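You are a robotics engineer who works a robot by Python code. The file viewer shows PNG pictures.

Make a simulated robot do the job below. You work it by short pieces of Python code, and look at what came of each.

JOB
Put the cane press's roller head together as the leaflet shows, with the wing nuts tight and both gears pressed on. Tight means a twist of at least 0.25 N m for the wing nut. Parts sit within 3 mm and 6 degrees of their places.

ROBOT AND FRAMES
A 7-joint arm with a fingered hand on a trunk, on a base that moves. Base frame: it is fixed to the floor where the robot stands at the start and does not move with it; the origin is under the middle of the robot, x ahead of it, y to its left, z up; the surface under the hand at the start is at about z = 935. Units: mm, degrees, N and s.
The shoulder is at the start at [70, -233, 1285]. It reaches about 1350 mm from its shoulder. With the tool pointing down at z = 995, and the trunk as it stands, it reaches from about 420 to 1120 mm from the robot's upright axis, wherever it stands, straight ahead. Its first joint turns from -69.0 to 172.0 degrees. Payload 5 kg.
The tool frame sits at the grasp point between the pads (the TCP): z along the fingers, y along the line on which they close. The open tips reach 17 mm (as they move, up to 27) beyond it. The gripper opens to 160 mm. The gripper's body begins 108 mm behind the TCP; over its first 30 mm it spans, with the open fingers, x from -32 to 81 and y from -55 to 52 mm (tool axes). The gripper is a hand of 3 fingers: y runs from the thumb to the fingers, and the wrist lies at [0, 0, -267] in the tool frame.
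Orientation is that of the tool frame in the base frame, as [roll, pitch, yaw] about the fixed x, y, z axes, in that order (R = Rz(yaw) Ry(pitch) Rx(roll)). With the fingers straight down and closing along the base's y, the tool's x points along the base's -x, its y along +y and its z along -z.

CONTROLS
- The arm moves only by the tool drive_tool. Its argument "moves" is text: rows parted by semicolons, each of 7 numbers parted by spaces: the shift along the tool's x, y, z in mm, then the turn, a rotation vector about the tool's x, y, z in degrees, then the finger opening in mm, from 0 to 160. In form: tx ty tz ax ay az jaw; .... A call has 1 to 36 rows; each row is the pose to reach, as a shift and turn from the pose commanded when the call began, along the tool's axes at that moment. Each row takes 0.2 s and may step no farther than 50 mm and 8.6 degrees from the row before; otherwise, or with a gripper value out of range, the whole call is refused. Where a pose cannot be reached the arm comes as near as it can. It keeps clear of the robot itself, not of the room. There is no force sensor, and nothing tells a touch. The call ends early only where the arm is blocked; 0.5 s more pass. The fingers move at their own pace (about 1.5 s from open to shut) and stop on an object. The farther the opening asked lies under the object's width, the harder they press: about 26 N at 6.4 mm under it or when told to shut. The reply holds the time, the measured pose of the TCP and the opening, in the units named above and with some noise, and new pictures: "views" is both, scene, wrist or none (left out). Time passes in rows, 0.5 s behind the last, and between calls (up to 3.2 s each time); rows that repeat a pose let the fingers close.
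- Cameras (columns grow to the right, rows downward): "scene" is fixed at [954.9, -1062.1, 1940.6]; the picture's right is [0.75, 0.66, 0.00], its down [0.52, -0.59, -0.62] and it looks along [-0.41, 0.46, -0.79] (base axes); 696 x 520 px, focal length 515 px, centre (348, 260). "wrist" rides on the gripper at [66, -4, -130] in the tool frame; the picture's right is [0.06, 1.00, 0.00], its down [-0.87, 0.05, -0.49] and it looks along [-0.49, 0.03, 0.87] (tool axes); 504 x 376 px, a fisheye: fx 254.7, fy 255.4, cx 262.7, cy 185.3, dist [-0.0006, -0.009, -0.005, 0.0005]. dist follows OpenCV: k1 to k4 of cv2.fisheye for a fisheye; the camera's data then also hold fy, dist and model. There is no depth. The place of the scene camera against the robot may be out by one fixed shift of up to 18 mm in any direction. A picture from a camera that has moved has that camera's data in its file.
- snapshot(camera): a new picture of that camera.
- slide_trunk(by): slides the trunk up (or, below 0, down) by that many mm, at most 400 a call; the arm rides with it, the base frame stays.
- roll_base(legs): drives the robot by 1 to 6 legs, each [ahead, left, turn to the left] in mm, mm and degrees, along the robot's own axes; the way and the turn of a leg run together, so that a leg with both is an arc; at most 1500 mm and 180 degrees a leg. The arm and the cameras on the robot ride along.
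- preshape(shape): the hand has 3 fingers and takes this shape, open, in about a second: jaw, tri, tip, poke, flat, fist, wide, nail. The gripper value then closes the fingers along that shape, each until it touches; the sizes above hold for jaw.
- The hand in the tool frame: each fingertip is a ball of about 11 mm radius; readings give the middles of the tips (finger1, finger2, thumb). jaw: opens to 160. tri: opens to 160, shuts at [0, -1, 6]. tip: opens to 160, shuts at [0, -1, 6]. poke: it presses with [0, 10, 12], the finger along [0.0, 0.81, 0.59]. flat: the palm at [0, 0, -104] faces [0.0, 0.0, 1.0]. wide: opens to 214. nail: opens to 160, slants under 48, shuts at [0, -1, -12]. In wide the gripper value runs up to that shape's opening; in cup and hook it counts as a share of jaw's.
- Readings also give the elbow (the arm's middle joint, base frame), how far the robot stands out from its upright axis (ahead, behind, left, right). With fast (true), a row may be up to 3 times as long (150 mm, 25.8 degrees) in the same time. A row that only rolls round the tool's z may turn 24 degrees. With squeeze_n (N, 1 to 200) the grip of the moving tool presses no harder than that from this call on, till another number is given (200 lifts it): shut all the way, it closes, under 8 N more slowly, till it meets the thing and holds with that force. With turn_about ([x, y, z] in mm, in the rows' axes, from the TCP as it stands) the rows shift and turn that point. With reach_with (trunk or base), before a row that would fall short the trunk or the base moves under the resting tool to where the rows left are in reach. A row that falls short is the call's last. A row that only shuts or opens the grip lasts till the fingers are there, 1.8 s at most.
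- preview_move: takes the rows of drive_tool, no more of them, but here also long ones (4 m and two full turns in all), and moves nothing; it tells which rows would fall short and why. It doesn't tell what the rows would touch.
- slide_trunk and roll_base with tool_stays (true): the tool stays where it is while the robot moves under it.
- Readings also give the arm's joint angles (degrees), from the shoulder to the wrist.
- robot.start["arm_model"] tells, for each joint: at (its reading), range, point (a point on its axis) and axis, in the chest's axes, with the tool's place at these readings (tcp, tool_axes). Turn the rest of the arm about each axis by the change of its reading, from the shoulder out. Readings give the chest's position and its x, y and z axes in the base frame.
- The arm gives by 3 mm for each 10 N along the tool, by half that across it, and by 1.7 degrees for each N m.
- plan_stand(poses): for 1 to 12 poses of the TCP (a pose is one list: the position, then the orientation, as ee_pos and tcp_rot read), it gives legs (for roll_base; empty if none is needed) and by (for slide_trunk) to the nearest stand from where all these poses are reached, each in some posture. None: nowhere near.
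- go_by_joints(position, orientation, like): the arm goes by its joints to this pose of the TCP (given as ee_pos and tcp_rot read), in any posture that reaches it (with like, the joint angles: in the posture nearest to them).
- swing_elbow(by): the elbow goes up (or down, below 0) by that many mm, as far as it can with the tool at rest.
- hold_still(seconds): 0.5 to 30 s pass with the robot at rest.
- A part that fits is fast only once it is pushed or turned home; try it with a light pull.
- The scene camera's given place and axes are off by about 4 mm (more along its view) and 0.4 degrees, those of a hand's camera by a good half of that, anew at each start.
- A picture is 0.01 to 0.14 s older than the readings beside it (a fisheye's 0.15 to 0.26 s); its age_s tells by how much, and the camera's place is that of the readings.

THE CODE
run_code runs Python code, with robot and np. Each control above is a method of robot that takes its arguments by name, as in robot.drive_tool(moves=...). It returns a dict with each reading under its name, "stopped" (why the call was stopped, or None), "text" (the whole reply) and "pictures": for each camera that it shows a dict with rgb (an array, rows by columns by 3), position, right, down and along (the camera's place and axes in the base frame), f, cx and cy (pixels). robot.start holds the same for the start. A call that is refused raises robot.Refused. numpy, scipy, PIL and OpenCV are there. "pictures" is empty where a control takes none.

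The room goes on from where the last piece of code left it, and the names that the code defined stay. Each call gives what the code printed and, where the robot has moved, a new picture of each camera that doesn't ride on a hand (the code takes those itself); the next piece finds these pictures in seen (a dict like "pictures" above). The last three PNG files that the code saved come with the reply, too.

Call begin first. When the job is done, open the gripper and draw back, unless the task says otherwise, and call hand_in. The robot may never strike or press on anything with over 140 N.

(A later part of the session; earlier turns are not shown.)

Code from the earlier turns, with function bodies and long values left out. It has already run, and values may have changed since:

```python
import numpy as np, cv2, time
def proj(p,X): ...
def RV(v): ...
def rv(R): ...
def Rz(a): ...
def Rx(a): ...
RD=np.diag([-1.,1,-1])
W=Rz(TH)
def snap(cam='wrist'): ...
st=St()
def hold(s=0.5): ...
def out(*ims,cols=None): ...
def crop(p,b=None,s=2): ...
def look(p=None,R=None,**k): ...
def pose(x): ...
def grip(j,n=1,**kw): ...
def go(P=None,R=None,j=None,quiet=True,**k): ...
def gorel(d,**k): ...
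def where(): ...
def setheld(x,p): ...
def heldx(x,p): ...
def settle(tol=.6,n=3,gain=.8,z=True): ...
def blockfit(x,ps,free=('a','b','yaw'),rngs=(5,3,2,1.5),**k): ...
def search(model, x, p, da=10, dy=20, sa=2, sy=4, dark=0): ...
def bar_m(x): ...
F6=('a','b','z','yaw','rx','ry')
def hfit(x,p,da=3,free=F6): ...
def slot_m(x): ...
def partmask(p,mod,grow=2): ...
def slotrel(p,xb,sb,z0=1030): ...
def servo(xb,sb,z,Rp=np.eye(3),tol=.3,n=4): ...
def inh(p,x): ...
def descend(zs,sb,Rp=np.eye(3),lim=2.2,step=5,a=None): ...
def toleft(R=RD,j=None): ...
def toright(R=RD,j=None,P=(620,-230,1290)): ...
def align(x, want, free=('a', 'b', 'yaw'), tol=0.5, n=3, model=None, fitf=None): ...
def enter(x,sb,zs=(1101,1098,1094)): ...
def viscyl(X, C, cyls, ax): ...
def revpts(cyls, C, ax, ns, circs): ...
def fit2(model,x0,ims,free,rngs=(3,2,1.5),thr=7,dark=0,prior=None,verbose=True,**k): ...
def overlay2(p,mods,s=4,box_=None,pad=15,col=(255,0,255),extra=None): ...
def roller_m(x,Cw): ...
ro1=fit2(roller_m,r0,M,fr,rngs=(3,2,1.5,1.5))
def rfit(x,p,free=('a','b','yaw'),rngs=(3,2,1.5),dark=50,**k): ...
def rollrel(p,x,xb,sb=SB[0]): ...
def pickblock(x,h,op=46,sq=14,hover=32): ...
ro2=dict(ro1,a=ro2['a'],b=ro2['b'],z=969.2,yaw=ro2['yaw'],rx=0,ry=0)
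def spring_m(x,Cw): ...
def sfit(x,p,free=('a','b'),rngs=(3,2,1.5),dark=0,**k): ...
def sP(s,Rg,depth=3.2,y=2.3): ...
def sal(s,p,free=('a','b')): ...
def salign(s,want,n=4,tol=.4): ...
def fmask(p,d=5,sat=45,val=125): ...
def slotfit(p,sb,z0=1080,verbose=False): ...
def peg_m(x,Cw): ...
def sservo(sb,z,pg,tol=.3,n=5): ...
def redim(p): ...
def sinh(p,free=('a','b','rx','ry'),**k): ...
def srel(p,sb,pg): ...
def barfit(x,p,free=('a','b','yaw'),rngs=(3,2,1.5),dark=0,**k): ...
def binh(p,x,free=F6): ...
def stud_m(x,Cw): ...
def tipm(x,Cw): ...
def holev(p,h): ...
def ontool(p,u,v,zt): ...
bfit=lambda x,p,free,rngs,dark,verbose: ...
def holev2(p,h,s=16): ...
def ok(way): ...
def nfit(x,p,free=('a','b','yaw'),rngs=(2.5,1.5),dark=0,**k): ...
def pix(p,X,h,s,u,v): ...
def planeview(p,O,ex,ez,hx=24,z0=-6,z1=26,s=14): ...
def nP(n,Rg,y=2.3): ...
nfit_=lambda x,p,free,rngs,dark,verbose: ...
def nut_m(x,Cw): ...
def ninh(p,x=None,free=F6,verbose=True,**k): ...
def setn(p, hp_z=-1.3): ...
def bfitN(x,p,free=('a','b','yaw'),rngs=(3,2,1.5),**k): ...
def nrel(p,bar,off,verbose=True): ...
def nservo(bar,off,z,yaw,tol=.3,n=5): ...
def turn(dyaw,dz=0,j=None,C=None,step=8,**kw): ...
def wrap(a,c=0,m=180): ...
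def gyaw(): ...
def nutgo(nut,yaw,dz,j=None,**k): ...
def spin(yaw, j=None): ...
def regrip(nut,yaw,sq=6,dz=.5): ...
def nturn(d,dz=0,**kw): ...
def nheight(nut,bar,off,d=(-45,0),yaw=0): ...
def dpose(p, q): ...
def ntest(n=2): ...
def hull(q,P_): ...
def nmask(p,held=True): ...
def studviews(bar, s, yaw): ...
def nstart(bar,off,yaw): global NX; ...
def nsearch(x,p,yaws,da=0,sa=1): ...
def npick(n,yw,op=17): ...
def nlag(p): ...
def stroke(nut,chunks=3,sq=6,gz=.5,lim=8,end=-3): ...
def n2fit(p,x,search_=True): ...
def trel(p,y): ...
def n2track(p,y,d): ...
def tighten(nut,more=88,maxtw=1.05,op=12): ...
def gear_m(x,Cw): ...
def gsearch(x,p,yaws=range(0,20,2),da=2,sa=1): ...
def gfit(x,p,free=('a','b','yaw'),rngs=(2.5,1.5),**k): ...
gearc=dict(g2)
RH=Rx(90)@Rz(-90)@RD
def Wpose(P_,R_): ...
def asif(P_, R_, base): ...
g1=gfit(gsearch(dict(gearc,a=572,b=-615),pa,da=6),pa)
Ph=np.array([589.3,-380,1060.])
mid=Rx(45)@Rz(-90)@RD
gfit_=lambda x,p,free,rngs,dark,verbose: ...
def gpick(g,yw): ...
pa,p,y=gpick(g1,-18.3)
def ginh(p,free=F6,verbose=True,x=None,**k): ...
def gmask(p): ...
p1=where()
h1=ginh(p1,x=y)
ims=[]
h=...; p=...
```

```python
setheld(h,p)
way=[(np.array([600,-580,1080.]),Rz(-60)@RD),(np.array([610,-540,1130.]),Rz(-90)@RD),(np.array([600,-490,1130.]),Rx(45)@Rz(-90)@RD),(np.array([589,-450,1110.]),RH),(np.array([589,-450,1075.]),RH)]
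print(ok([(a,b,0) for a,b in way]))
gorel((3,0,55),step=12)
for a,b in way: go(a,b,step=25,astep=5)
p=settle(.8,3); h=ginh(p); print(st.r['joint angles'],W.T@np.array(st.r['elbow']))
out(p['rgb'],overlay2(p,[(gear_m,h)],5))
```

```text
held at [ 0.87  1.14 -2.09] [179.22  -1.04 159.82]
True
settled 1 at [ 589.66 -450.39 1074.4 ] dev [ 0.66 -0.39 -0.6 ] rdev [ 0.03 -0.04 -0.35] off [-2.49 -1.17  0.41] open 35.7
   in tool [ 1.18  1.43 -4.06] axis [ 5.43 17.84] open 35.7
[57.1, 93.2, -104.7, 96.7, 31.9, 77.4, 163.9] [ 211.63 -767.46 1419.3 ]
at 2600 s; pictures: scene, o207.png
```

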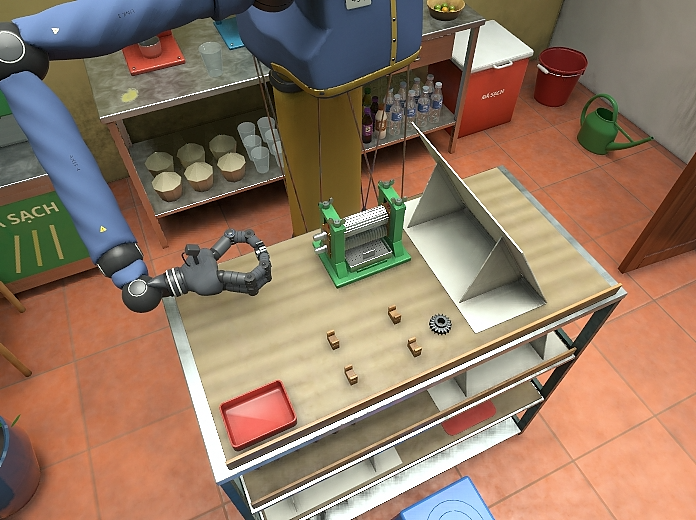

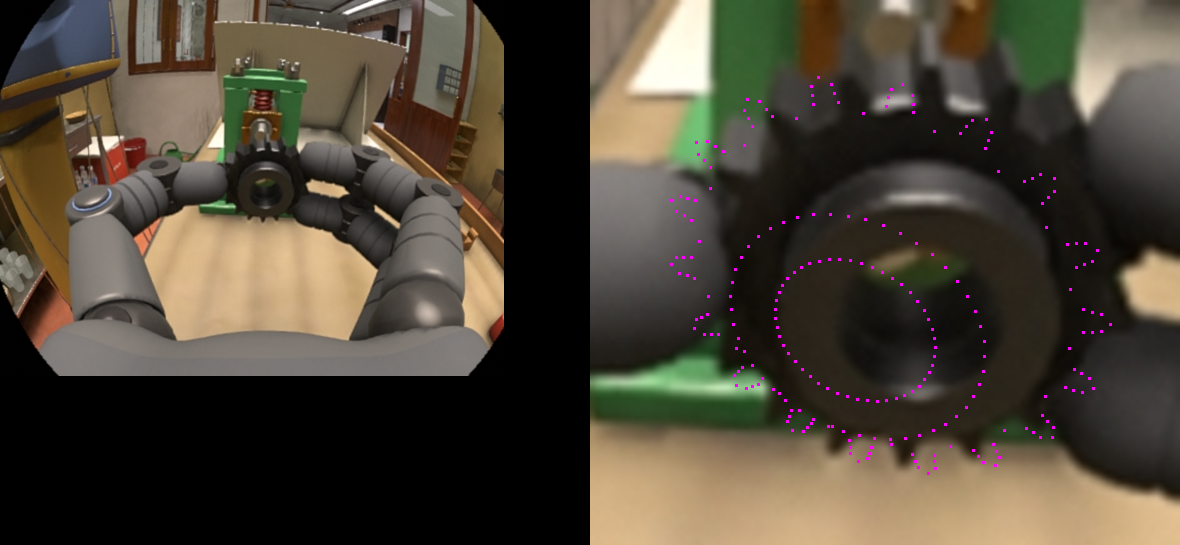

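```python
import inspect
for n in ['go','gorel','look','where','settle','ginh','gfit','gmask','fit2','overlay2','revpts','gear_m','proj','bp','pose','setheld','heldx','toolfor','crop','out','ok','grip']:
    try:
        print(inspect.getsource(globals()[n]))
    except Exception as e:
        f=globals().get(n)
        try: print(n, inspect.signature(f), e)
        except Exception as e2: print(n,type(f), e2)
p=look(); where()
print(p.keys())
out(p['rgb'])
```

```text
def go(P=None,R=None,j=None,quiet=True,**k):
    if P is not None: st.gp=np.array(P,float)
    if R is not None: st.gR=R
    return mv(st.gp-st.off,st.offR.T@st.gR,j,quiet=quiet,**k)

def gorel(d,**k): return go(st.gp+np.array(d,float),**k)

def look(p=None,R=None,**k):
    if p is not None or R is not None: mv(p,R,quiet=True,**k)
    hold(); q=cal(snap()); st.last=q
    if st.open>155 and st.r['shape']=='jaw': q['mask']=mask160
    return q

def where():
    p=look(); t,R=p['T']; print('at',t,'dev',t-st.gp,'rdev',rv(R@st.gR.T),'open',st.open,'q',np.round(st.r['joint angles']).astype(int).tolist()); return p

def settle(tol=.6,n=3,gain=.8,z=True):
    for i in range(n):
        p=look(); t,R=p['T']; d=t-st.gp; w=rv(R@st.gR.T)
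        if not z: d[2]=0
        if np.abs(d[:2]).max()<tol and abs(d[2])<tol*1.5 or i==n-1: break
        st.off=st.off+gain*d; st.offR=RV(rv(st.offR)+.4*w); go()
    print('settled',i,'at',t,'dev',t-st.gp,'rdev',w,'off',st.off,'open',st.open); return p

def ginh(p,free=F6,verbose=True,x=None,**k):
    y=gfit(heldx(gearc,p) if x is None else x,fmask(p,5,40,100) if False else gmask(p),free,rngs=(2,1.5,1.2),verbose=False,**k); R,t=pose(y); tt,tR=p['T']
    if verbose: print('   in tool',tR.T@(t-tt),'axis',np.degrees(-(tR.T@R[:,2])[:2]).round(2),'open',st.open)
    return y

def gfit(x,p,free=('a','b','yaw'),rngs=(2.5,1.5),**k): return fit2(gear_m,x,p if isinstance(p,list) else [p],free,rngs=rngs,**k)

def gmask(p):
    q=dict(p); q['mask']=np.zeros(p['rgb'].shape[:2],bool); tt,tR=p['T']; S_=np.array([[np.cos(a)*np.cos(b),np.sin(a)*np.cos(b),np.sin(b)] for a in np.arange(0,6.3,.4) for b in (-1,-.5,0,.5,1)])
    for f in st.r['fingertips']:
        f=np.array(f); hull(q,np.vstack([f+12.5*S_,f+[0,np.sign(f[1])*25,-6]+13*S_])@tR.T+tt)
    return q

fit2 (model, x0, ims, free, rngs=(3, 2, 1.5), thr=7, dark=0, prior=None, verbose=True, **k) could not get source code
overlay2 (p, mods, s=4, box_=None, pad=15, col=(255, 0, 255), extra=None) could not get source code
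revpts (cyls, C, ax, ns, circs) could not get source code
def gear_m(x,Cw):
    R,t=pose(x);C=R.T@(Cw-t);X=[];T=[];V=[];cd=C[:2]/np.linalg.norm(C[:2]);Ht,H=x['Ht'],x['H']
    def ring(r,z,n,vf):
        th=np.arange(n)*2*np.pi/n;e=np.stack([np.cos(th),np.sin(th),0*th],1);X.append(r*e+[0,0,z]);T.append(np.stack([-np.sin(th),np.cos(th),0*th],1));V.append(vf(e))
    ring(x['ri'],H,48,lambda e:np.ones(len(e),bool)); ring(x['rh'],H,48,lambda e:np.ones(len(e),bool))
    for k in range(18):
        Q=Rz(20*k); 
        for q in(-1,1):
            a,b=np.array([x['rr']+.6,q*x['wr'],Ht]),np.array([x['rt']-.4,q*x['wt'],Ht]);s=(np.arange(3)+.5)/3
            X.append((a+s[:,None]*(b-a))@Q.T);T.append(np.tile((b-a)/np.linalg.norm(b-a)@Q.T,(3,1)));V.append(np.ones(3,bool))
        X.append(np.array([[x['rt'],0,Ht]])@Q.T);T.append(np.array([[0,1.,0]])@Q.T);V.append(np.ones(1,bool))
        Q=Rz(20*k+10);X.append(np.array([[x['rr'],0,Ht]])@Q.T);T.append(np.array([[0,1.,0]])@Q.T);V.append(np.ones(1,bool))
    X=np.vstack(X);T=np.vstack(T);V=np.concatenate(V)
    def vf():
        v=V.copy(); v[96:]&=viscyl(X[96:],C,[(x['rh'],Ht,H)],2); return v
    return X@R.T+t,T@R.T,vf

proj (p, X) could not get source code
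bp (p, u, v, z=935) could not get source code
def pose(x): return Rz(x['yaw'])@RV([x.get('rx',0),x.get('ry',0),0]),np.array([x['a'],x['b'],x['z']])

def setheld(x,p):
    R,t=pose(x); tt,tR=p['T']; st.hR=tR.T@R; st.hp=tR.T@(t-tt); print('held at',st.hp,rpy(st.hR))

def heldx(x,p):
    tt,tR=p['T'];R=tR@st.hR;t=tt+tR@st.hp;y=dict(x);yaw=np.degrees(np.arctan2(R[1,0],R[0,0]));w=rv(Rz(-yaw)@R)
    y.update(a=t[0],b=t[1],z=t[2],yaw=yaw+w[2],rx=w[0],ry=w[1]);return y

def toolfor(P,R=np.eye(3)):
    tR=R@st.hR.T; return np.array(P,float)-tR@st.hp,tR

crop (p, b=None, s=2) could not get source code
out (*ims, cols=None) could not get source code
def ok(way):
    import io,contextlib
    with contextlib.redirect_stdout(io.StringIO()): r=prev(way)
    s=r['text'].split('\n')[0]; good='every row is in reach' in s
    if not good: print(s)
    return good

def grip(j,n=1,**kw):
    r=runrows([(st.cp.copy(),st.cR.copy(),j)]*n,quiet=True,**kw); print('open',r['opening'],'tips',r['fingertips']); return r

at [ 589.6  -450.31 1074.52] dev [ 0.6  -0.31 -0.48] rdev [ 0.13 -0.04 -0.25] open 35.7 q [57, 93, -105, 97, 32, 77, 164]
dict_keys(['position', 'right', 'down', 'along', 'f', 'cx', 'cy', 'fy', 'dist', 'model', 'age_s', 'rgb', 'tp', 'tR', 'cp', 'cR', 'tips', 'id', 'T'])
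at 2601 s; pictures: scene, o208.png
```

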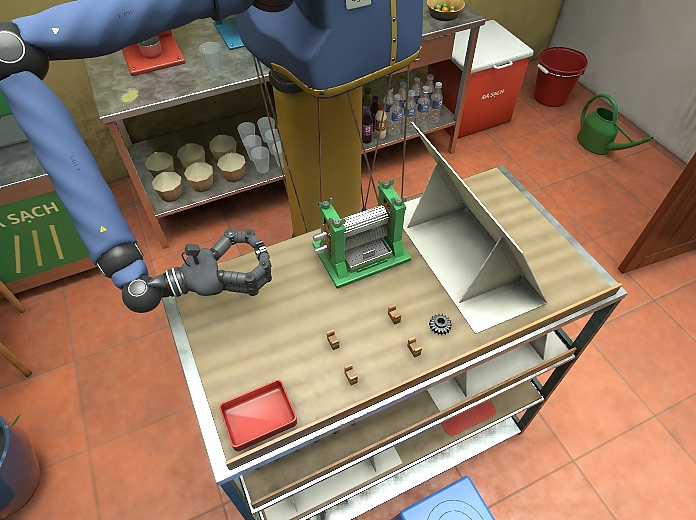

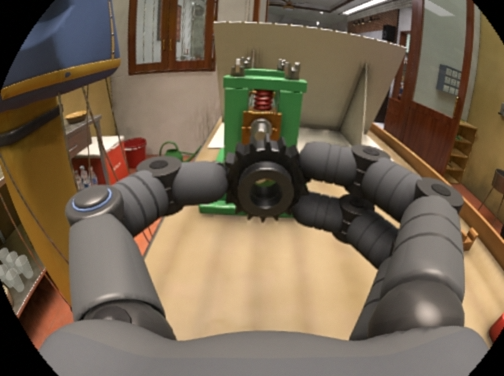

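```python
print(p['position'],p['T'][0],W@p['T'][0], gearc)
def virt(p,gam=.55):
    q=dict(p); tt,tR=p['T']; vt=np.array([600,0,1100.]); vR=Rz(-90)@RD
    M=W@vR@tR.T@W.T
    q['position']=W@vt+M@(np.array(p['position'])-W@tt)
    for k in('right','down','along'): q[k]=M@np.array(p[k])
    q['T']=(vt,vR); q['rgb']=(255*(p['rgb']/255.)**gam).astype(np.uint8)
    for k in list(q):
        if k not in p or k.startswith('_') : q.pop(k)
    q['id']=np.random.randint(1e9)
    return q
q=virt(p)
x0=heldx(gearc,q); print(x0)
y=ginh(q,x=x0)
out(overlay2(q,[(gear_m,x0)],s=6),overlay2(q,[(gear_m,y)],s=6))
```

```text
[ 584.94 -580.97 1140.74] [ 589.65 -450.34 1074.46] [ 358.91 -649.37 1074.46] {'a': 852.1862386574937, 'b': -151.83975176310315, 'z': 943.8, 'yaw': -0.5480039034529284, 'rx': 0, 'ry': 0, 'H': 20, 'Ht': 12.7, 'ri': 8.5, 'rh': 13.5, 'rr': 20.64229475868324, 'rt': 24.406823109070395, 'wr': 1.4375661077907105, 'wt': 0.970141149129413}
{'a': np.float64(601.1369481998212), 'b': np.float64(0.8657502618937563), 'z': np.float64(1102.0923453840815), 'yaw': np.float64(-69.81651933574457), 'rx': np.float64(-0.7846674815612064), 'ry': np.float64(1.0384690199580566), 'H': 20, 'Ht': 12.7, 'ri': 8.5, 'rh': 13.5, 'rr': 20.64229475868324, 'rt': 24.406823109070395, 'wr': 1.4375661077907105, 'wt': 0.970141149129413}
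   in tool [ 0.87  1.14 -2.09] axis [ 0.7  -1.09] open 35.7
at 2601 s; pictures: o209.png
```

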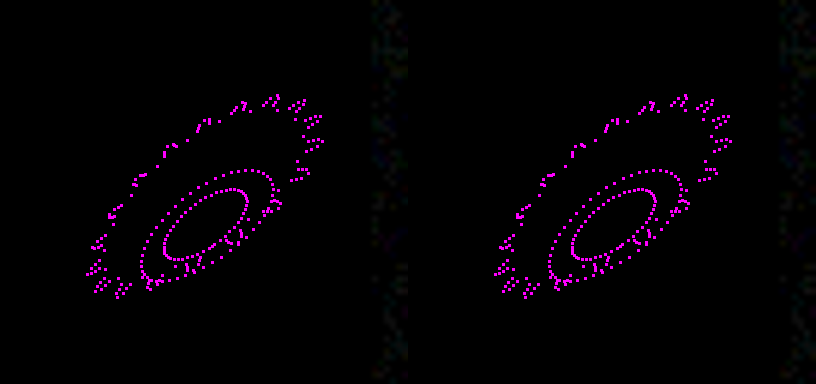

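```python
def virt(p,gam=.6):
    q=dict(p); tt,tR=p['T']; vt=np.array([600,0,1100.]); vR=Rz(-90)@RD
    M=vR@tR.T
    q['position']=vt+M@(np.array(p['position'])-tt)
    for k in('right','down','along'): q[k]=M@np.array(p[k])
    q['T']=(vt,vR); q['rgb']=(255*(p['rgb']/255.)**gam).astype(np.uint8)
    q['id']=np.random.randint(1e9)
    return q
q=virt(p)
x0=heldx(gearc,q)
y=ginh(q,x=x0)
out(overlay2(q,[(gear_m,x0)],s=6),overlay2(q,[(gear_m,y)],s=6),crop(q,(215,130,315,230),6))
```

```text
in tool [-0.01  1.17 -0.62] axis [ 1.24 -1.37] open 35.7
at 2601 s; pictures: o210.png
```

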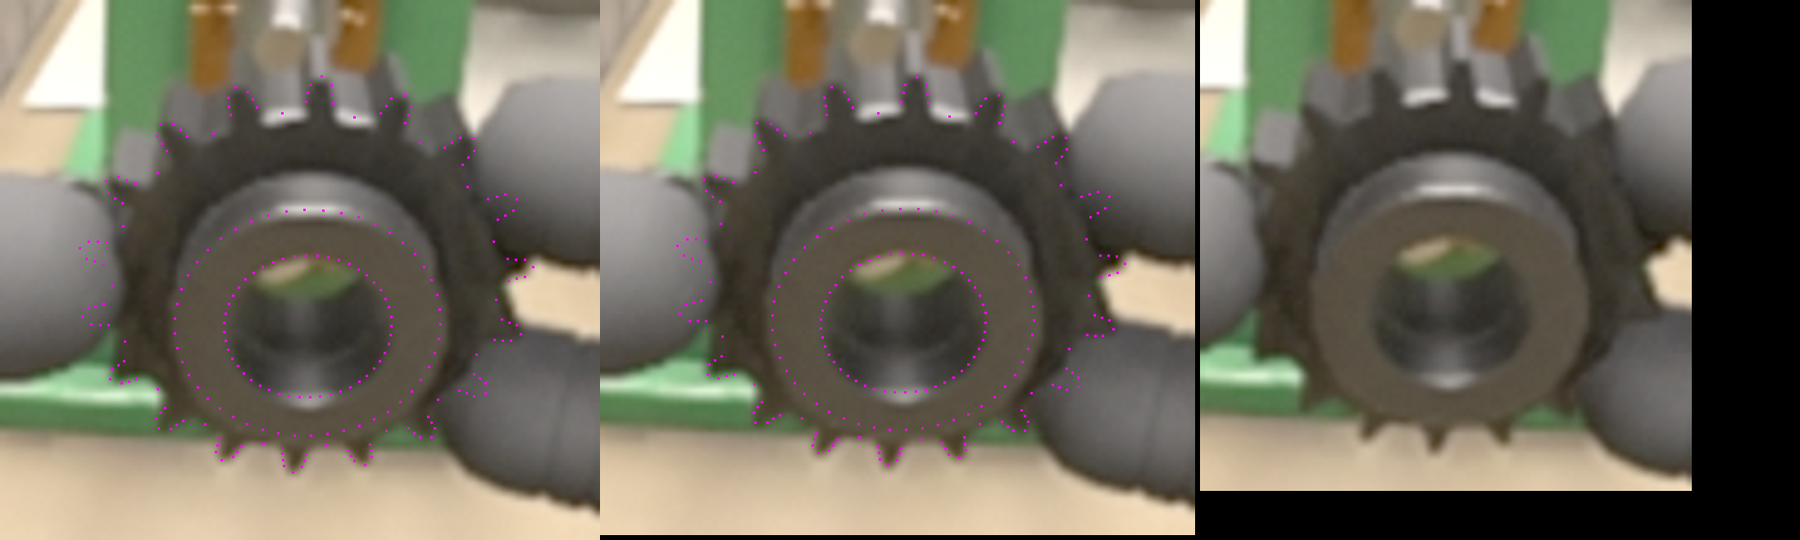

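```python
print(ro1,ro2)
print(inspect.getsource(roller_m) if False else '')
way=[((589.3,-450,1040),RH,0),((589.3,-450,1013),RH,0),((589.3,-312,1012),RH,0)]
if ok(way):
    go((588.5,-445,1030),RH,step=12); p=settle(); where()
    out(p['rgb'],crop(p,(200,40,330,230),5),snap('scene')['rgb'])
```

```text
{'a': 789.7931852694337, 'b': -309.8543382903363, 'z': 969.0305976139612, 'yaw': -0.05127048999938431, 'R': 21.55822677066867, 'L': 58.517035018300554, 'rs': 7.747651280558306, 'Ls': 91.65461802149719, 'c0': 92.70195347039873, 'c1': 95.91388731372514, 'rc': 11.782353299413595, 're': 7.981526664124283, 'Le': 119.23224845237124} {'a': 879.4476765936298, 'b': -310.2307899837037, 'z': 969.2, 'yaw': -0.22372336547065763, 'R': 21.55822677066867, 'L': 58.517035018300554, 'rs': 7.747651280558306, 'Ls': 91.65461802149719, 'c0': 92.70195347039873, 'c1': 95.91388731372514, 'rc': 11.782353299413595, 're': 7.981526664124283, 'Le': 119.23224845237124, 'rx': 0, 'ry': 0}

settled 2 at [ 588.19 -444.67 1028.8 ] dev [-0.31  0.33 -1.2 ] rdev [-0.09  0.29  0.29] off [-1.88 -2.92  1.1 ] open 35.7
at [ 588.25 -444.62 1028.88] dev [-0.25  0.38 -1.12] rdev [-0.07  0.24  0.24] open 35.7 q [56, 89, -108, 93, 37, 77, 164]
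at 2605 s; pictures: scene, o211.png
```

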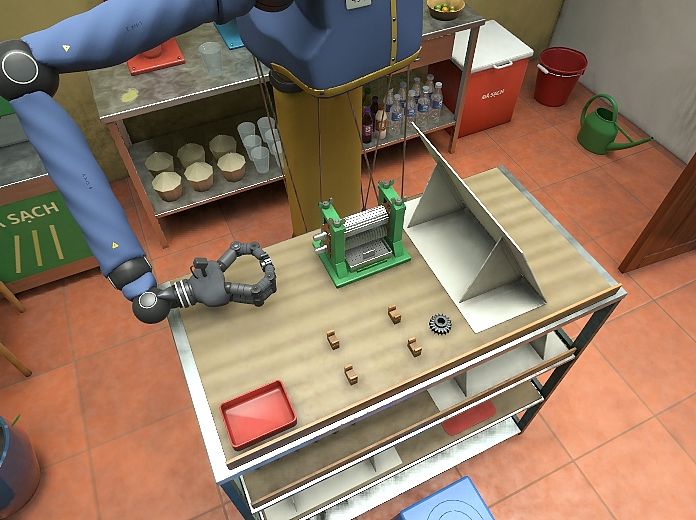

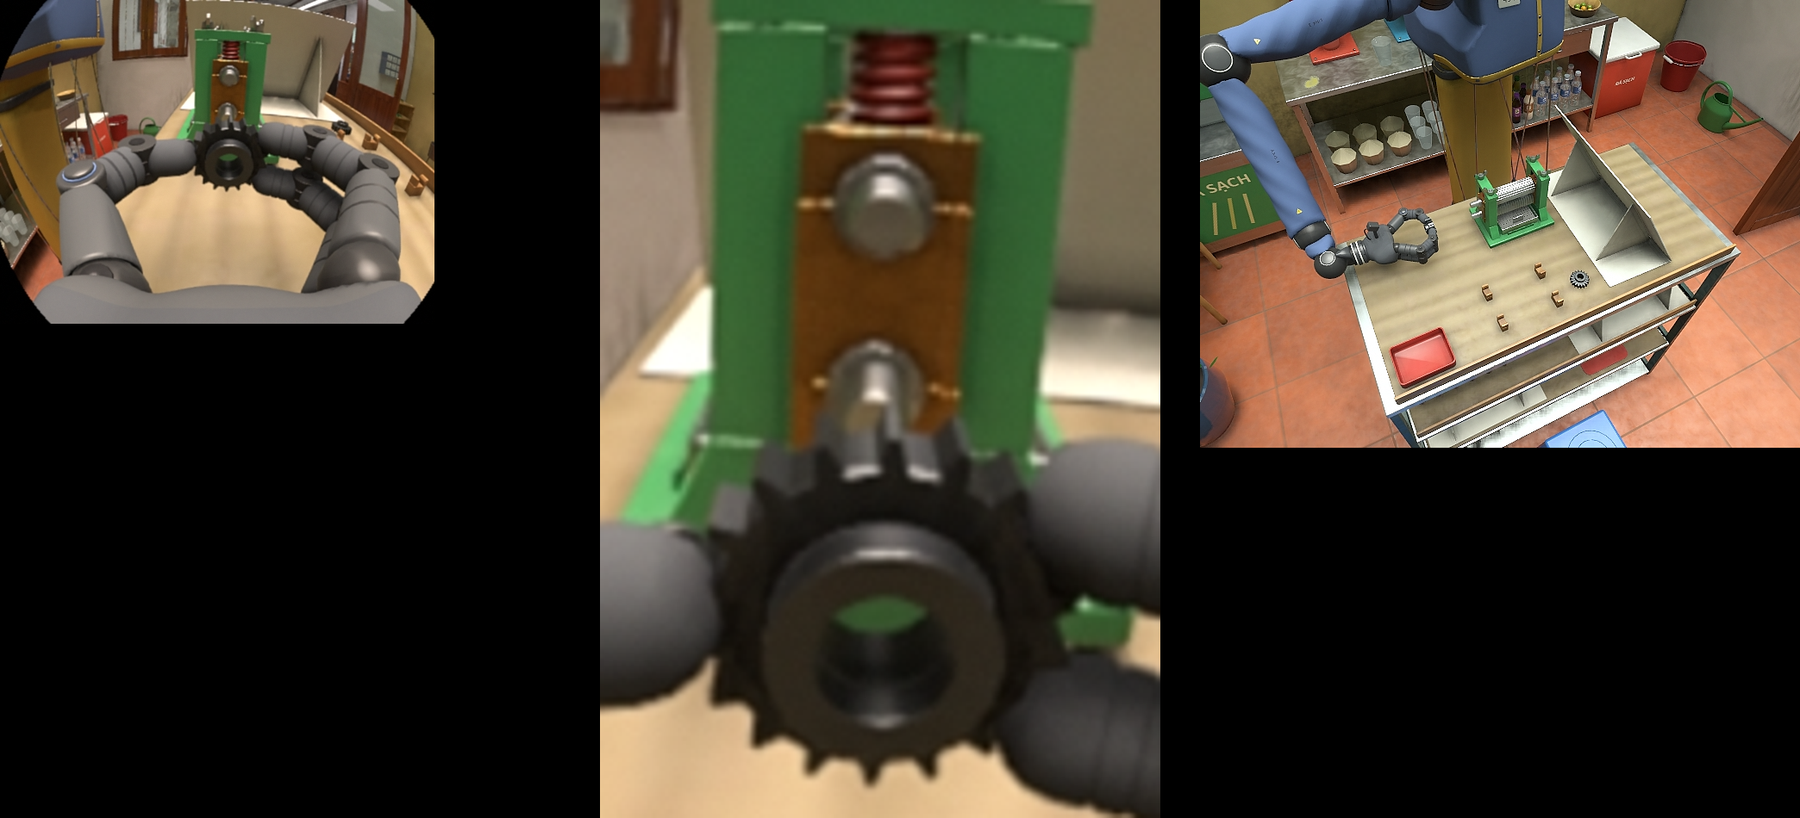

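```python
print({k:(v if k not in('text','pictures') else '') for k,v in st.r.items()})
el=W.T@np.array(st.r['elbow']); tt,tR=p['T']; wr=tt+tR@[0,0,-267]; print('elbow',el,'wrist',wr,'dir',(el-wr)/np.linalg.norm(el-wr))
s=snap('scene'); print(proj(s,np.array([[498,-609,990],[541,-574,990],[541,-609,944],wr])))
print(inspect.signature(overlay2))
def stub_m(x,Cw):
    X=[];T=[];th=np.arange(40)*2*np.pi/40;e=np.stack([np.cos(th),0*th,np.sin(th)],1);tg=np.stack([-np.sin(th),0*th,np.cos(th)],1)
    c=np.array([x['a'],x['b'],x['z']])
    X=[c+x['re']*e,c+[0,23.3,0]+x['rc']*e];X=np.vstack(X);T=np.vstack([tg,tg])
    def vf():
        v=np.ones(len(X),bool)
        for i in range(40,80):
            P=X[i]; 
            for s_ in np.linspace(.05,1,12):
                Q=P+(Cw-P)*(s_*23.3/(P[1]-Cw[1]))
                if np.hypot(Q[0]-c[0],Q[2]-c[2])<x['re']+.7: v[i]=False
        return v
    return X,T,vf
sU=dict(a=589.6,b=-339.2,z=1059.,re=8.,rc=11.8); sL=dict(sU,z=1012.8)
out(overlay2(p,[(stub_m,sU),(stub_m,sL)],s=9),crop(s,(120,220,300,350),5))
```

```text
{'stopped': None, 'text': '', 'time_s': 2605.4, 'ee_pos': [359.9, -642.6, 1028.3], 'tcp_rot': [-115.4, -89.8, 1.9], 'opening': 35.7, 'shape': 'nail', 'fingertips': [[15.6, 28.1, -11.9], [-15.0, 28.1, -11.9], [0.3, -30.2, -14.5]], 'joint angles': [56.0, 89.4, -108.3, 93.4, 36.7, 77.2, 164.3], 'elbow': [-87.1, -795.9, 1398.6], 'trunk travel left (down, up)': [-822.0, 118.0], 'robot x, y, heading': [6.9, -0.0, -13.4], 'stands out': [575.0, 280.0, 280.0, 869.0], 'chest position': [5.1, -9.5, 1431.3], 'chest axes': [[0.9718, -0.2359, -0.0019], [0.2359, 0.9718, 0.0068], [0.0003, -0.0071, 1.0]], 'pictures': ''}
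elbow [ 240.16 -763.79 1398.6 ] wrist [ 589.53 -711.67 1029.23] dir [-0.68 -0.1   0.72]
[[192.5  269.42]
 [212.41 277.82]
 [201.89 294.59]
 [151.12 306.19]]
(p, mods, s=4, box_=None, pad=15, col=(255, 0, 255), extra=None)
at 2605 s; pictures: o212.png
```

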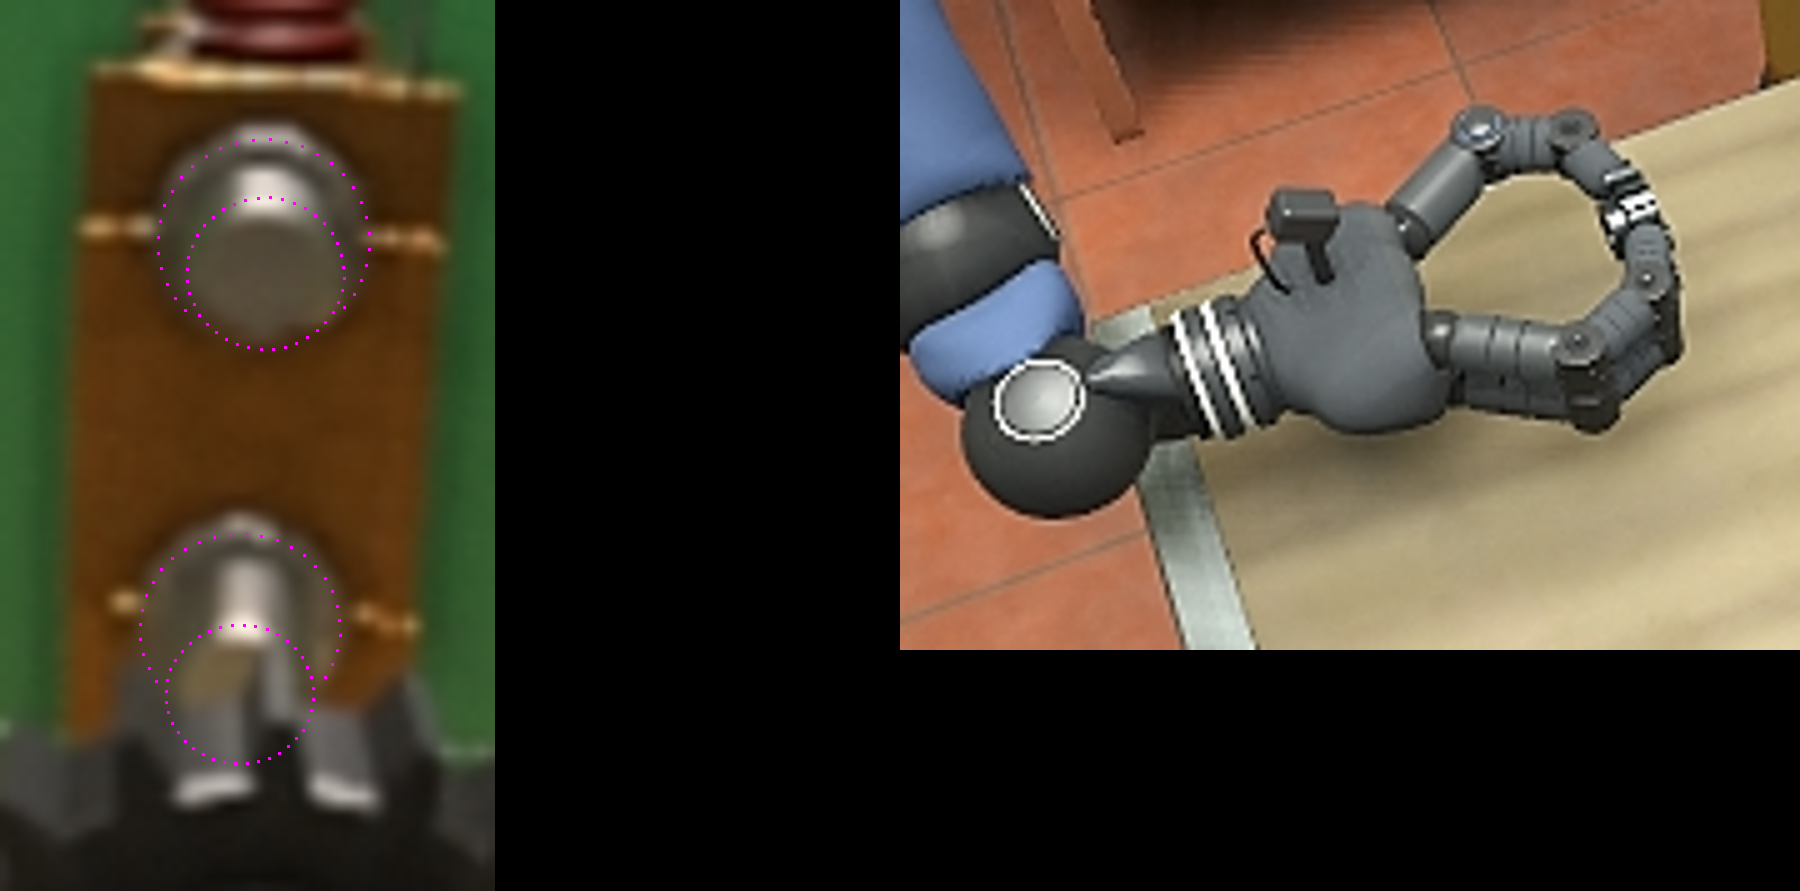

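```python
def sfit(p,x,free=('a','z')):
    q=gmask(p); q['rgb']=(255*(p['rgb']/255.)**.8).astype(np.uint8); q['id']=np.random.randint(1e9)
    return fit2(stub_m,x,[q],free,rngs=(2,1.5,1.2),verbose=False,thr=4)
y=sfit(p,sU); print({k:round(float(v),2) for k,v in y.items()})
def lev(roll=0):
    R=RV([0,roll,0])@RH; ax=R@st.hR[:,2]; w=np.cross(ax,[0,-1,0]); return RV(np.degrees(w))@R
RL=lev(); print(rv(RL@RH.T))
def gto(c,R=None,**k):
    R=st.gR if R is None else R
    return go(np.array(c,float)-R@st.hp,R,**k)
def gpos(p): tt,tR=p['T']; return tt+tR@st.hp
gto((589.6,-385,1030),RL,step=12); p=settle(); y=sfit(p,sU); print({k:round(float(v),2) for k,v in y.items()}); i1=overlay2(p,[(stub_m,y)],s=9)
gto((589.6,-365,1012.8),RL,step=6); p=settle(); y=sfit(p,sU); print({k:round(float(v),2) for k,v in y.items()}); print('gear',gpos(p))
out(i1,overlay2(p,[(stub_m,y)],s=9),crop(p,(190,20,340,230),4))
```

```text
{'a': 589.25, 'b': -339.2, 'z': 1060.07, 're': 8.0, 'rc': 11.8}
[-0.7   0.   -1.09]
settled 1 at [ 588.98 -382.96 1028.58] dev [ 0.48 -0.06 -0.53] rdev [-0.17  0.07  0.  ] off [-1.34 -2.67  1.96] open 35.7
{'a': 589.57, 'b': -339.2, 'z': 1060.68, 're': 8.0, 'rc': 11.8}
settled 2 at [ 587.87 -363.51 1012.2 ] dev [-0.63 -0.61  0.29] rdev [ 0.29 -0.05 -0.02] off [-0.53 -1.91  0.68] open 35.8
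{'a': 589.51, 'b': -339.2, 'z': 1059.84, 're': 8.0, 'rc': 11.8}
gear [ 588.97 -365.62 1013.09]
at 2613 s; pictures: scene, o213.png
```

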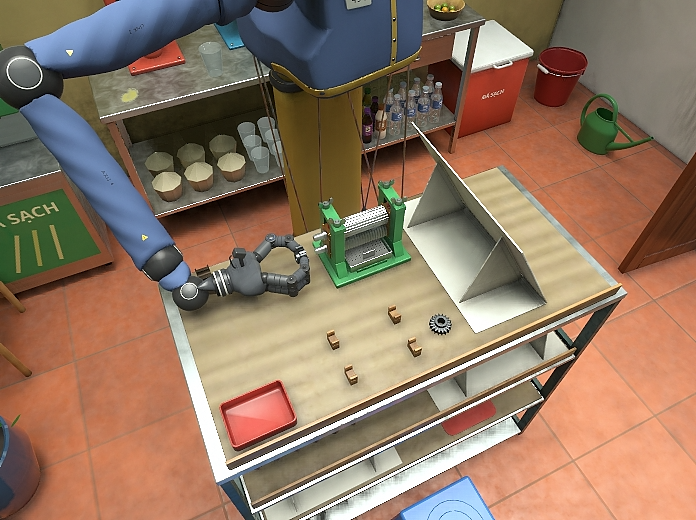

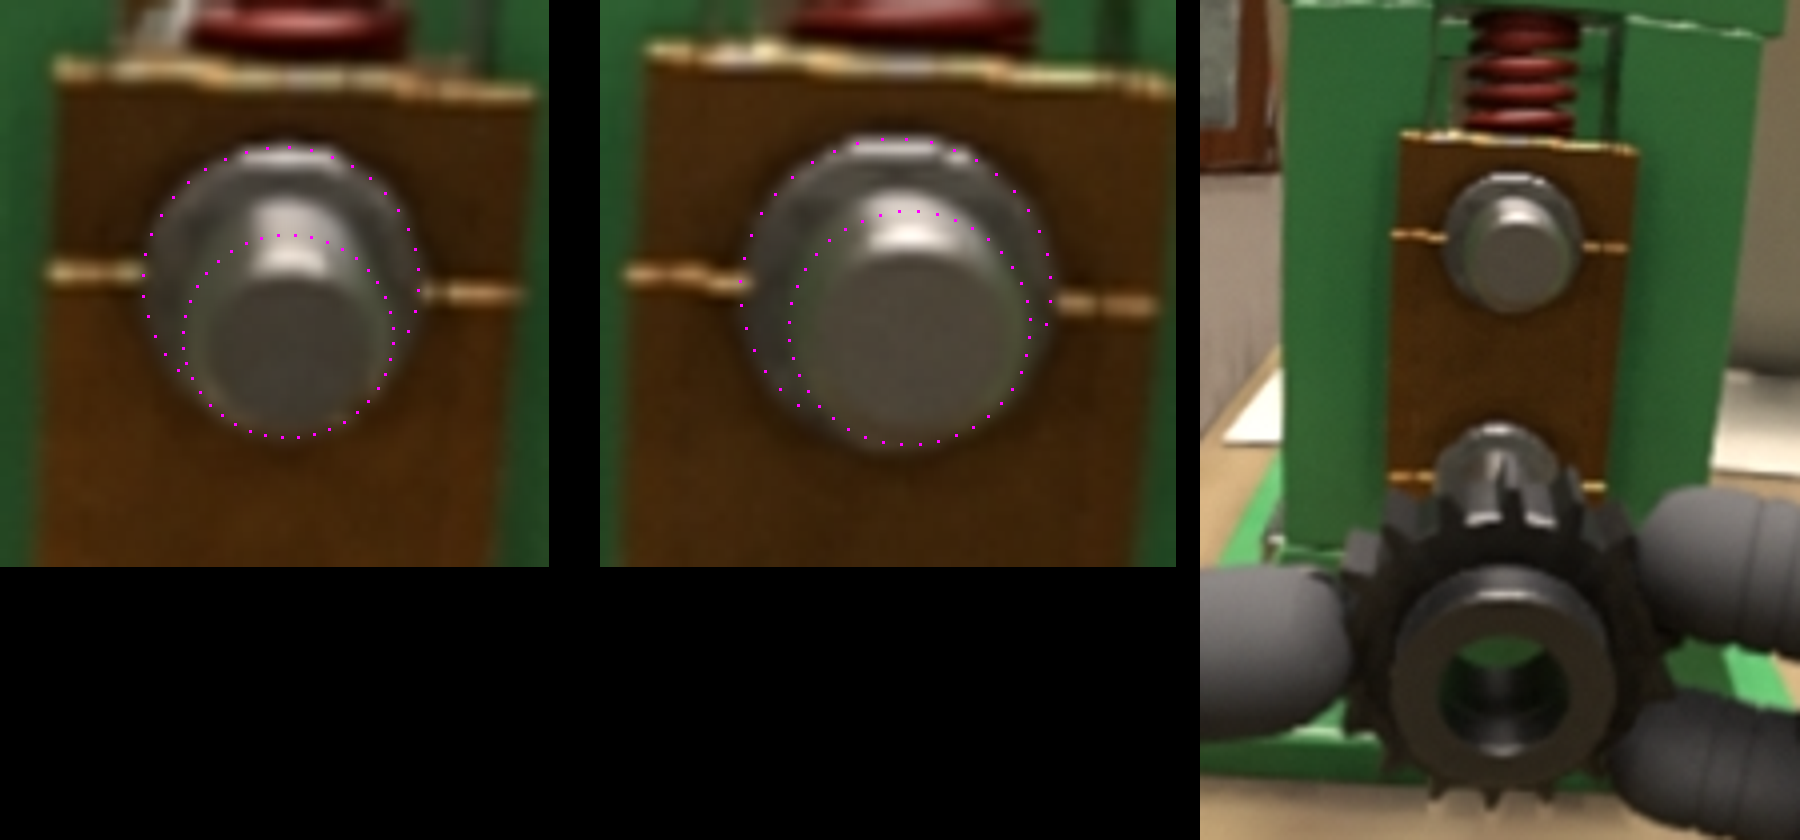

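```python
gto((589.5,-344,1013.2),step=5); p=settle(tol=.4); y=sfit(p,sU); print({k:round(float(v),2) for k,v in y.items()}); print('gear',gpos(p))
q=virt(p,.8); yy=ginh(q,x=heldx(gearc,q),free=('a','b','yaw'))
out(overlay2(p,[(stub_m,y)],s=7),overlay2(q,[(gear_m,yy)],s=5),crop(p,(190,0,340,230),4))
```

```text
settled 2 at [ 587.89 -341.93 1012.32] dev [-0.51 -0.03  0.01] rdev [-0.09  0.13  0.1 ] off [-1.6  -2.22  1.5 ] open 35.7
{'a': 589.12, 'b': -339.2, 'z': 1059.05, 're': 8.0, 'rc': 11.8}
gear [ 588.99 -344.03 1013.21]
   in tool [ 0.78  1.07 -2.09] axis [ 0.7 -1.1] open 35.7
at 2617 s; pictures: scene, o214.png
```

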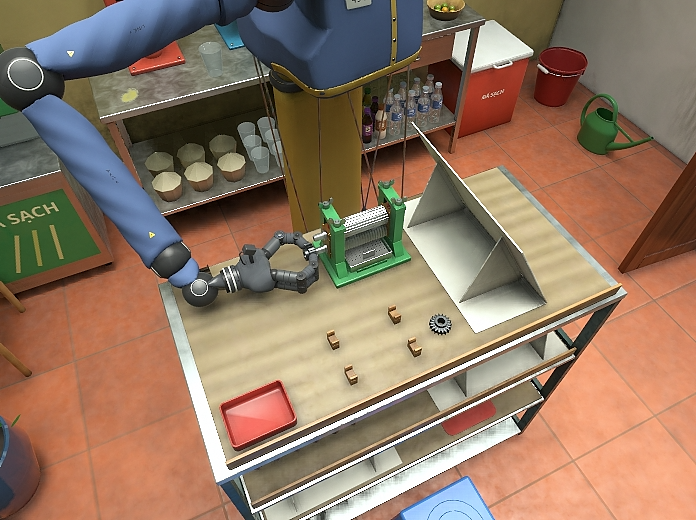

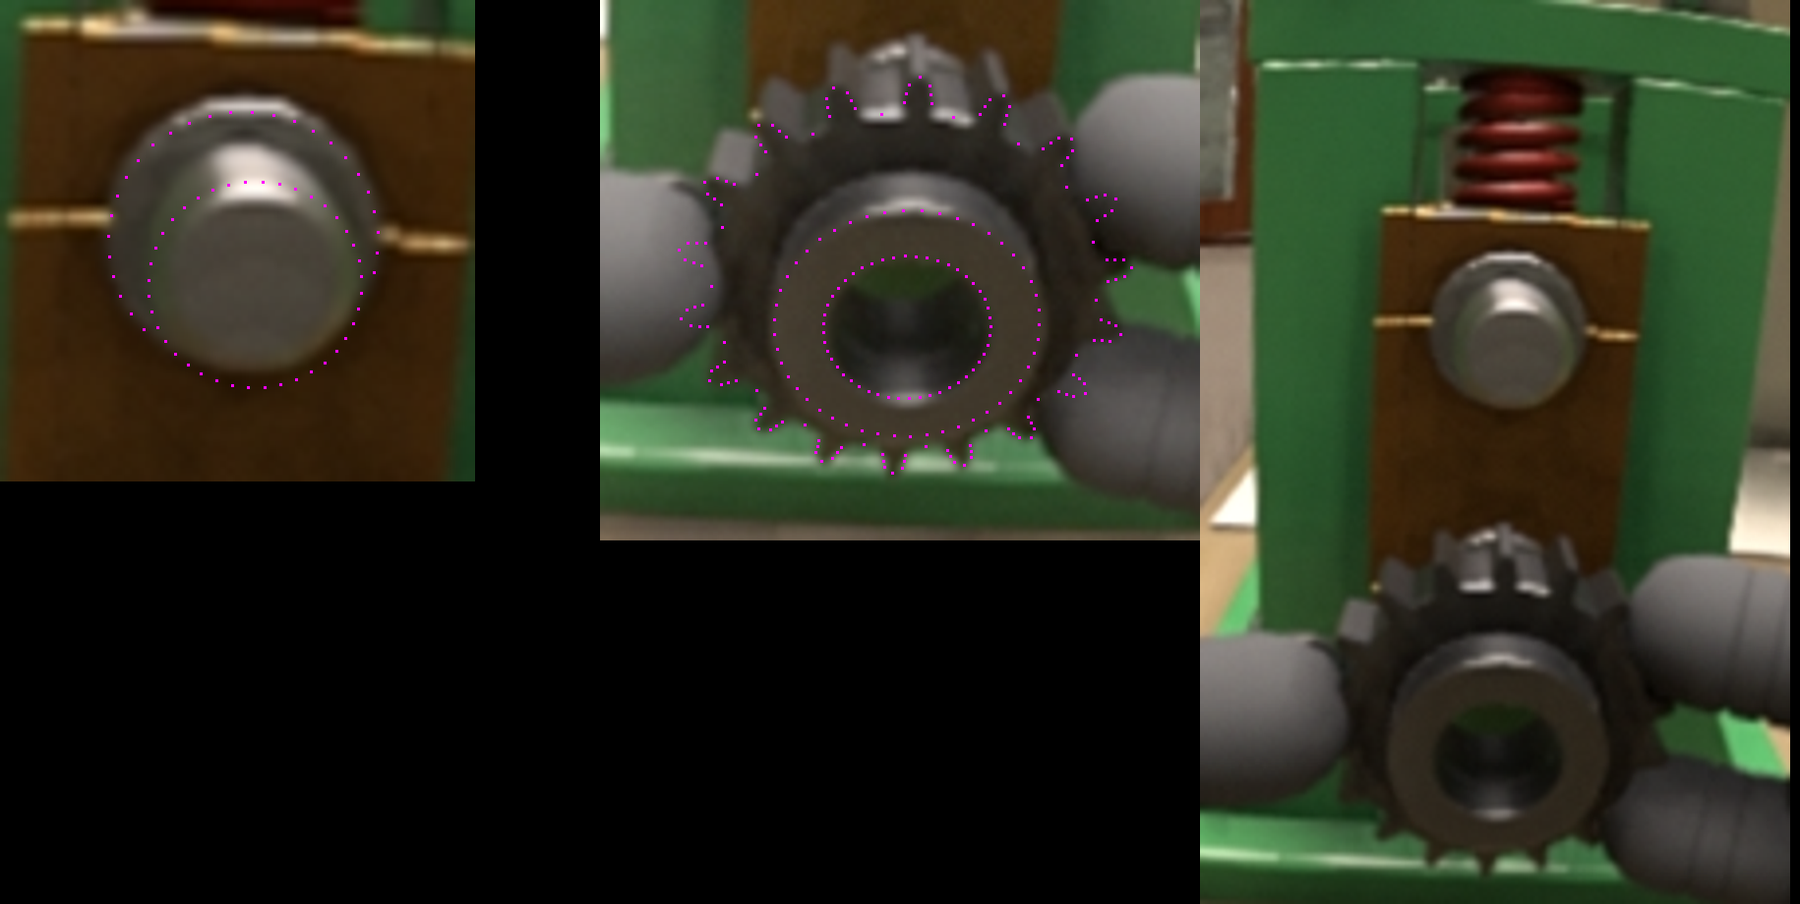

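```python
def ginl(p,free=('a','b','z','rx','ry','yaw'),verbose=False):
    q=virt(p,.8); yy=ginh(q,x=heldx(gearc,q),free=free,verbose=False); R,t=pose(yy); tt,tR=q['T']; hp=tR.T@(t-tt); ax=np.degrees(-(tR.T@R[:,2])[:2])
    return hp,ax,q,yy
def adv(d,n,lim=2.2):
    global p
    ims=[]
    for i in range(n):
        gorel(d,step=2); p=look(); t,R=p['T']; hp,ax,q,yy=ginl(p,('a','b','yaw')); dv=t-st.gp
        print('tcp',t,'dev',dv,'rdev',rv(R@st.gR.T),'inhand',hp,'gear b %.1f'%gpos(p)[1],'open',st.open)
        ims.append(overlay2(q,[(gear_m,heldx(gearc,q))],s=4))
        if dv[1]<-lim or np.abs(hp-st.hp).max()>1: break
    return ims
gorel((0,0,.3))
ims=adv((0,3,0),4)
out(*ims)
```

```text
tcp [ 588.77 -339.43 1012.3 ] dev [ 0.37 -0.53 -0.3 ] rdev [-0.1   0.21  0.04] inhand [ 0.72  1.07 -2.09] gear b -341.5 open 35.7
tcp [ 587.62 -336.28 1012.22] dev [-0.78 -0.38 -0.39] rdev [-0.13  0.22  0.07] inhand [ 0.58  1.   -2.09] gear b -338.4 open 36.0
tcp [ 587.95 -332.29 1012.5 ] dev [-0.45  0.61 -0.1 ] rdev [-0.1   0.14 -0.09] inhand [ 0.5   0.99 -2.09] gear b -334.4 open 36.1
tcp [ 588.73 -330.8  1012.31] dev [ 0.32 -0.91 -0.3 ] rdev [-0.1   0.18 -0.02] inhand [ 0.72  0.99 -2.09] gear b -332.9 open 36.1
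at 2623 s; pictures: scene, o215.png
```

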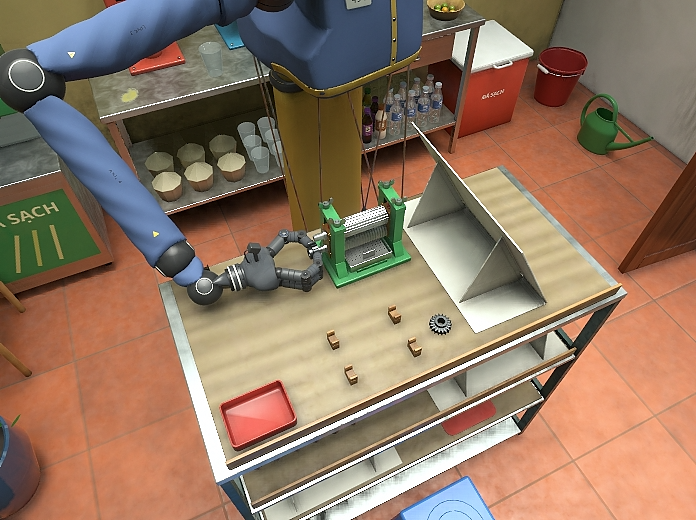

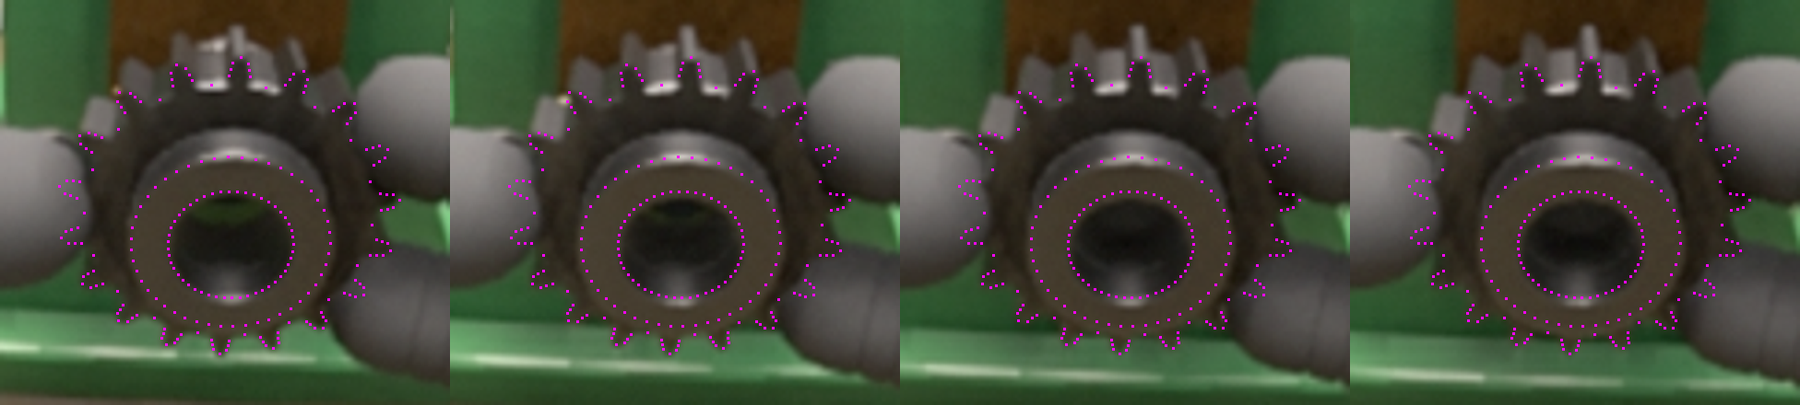

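```python
ims=adv((0,3,0),5)
out(*ims,crop(p,(150,0,380,260),3))
```

```text
tcp [ 587.92 -327.96 1013.87] dev [-0.49 -1.07  1.26] rdev [-0.13  0.21 -0.04] inhand [ 0.48  1.13 -2.09] gear b -330.1 open 36.2
tcp [ 588.15 -325.21 1012.1 ] dev [-0.25 -1.31 -0.51] rdev [-0.14  0.22  0.03] inhand [ 0.45  1.18 -2.09] gear b -327.3 open 36.1
tcp [ 588.11 -322.58 1012.75] dev [-0.29 -1.68  0.14] rdev [-0.06  0.13  0.03] inhand [ 0.58  1.11 -2.09] gear b -324.7 open 36.1
tcp [ 588.22 -319.61 1012.37] dev [-0.18 -1.71 -0.24] rdev [-0.18  0.16 -0.11] inhand [ 0.57  1.17 -2.09] gear b -321.7 open 36.1
tcp [ 588.15 -315.78 1012.36] dev [-0.25 -0.88 -0.24] rdev [-0.13  0.17 -0.09] inhand [ 0.59  1.22 -2.09] gear b -317.9 open 36.1
at 2629 s; pictures: scene, o216.png
```

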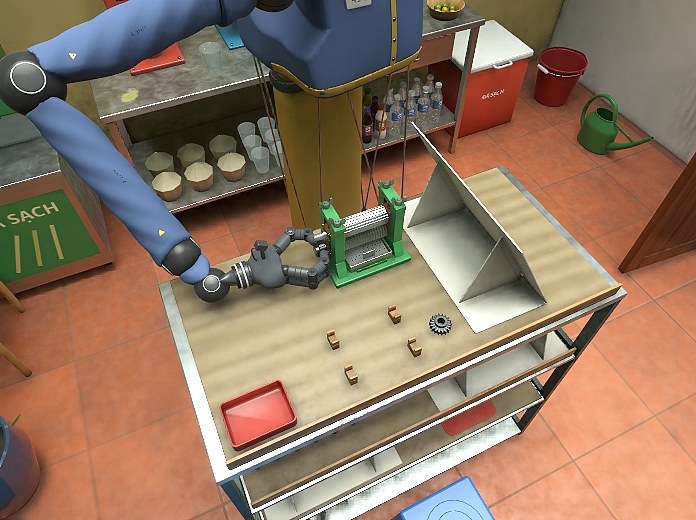

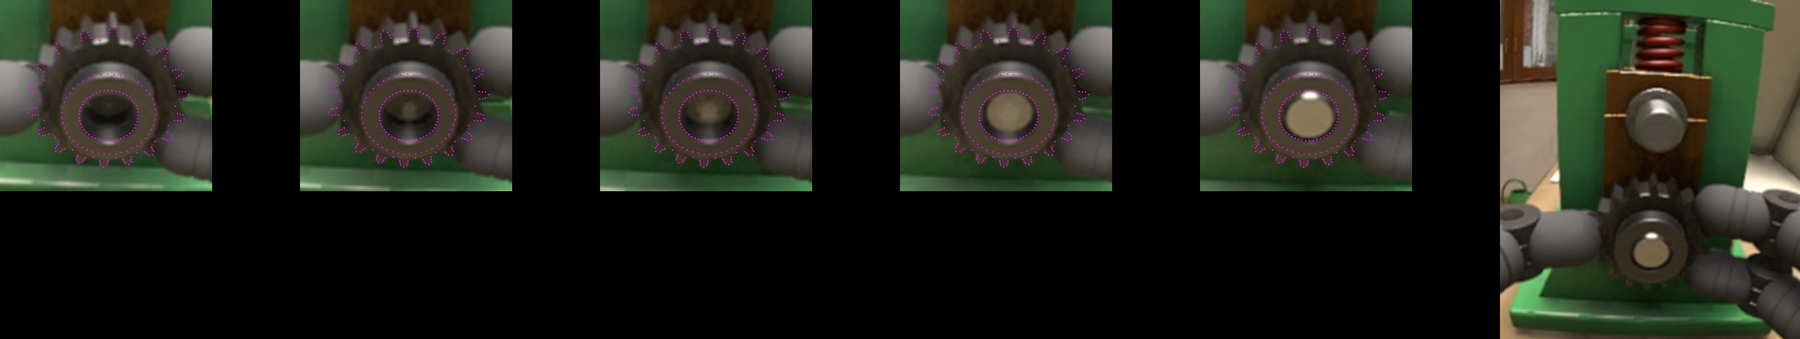

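```python
pA=p
ims=adv((0,2,0),4,lim=5)
out(*ims,crop(pA,(210,140,320,240),4),crop(p,(210,140,320,240),4),cols=3)
```

```text
tcp [ 587.65 -314.25 1013.13] dev [-0.75 -1.35  0.52] rdev [-0.16  0.17 -0.15] inhand [ 0.25  1.25 -2.09] gear b -316.3 open 36.2
tcp [ 588.96 -313.44 1011.98] dev [ 0.55 -2.54 -0.62] rdev [-0.2   0.17 -0.08] inhand [ 0.12  1.22 -2.09] gear b -315.5 open 36.3
tcp [ 589.16 -312.13 1012.73] dev [ 0.76 -3.23  0.12] rdev [-0.12  0.18 -0.23] inhand [-0.06  1.16 -2.09] gear b -314.2 open 36.7
tcp [ 588.4 -310.5 1011.5] dev [-0.01 -3.6  -1.11] rdev [-0.23  0.2  -0.12] inhand [ 0.94  1.74 -2.09] gear b -312.6 open 36.9
at 2632 s; pictures: scene, o217.png
```

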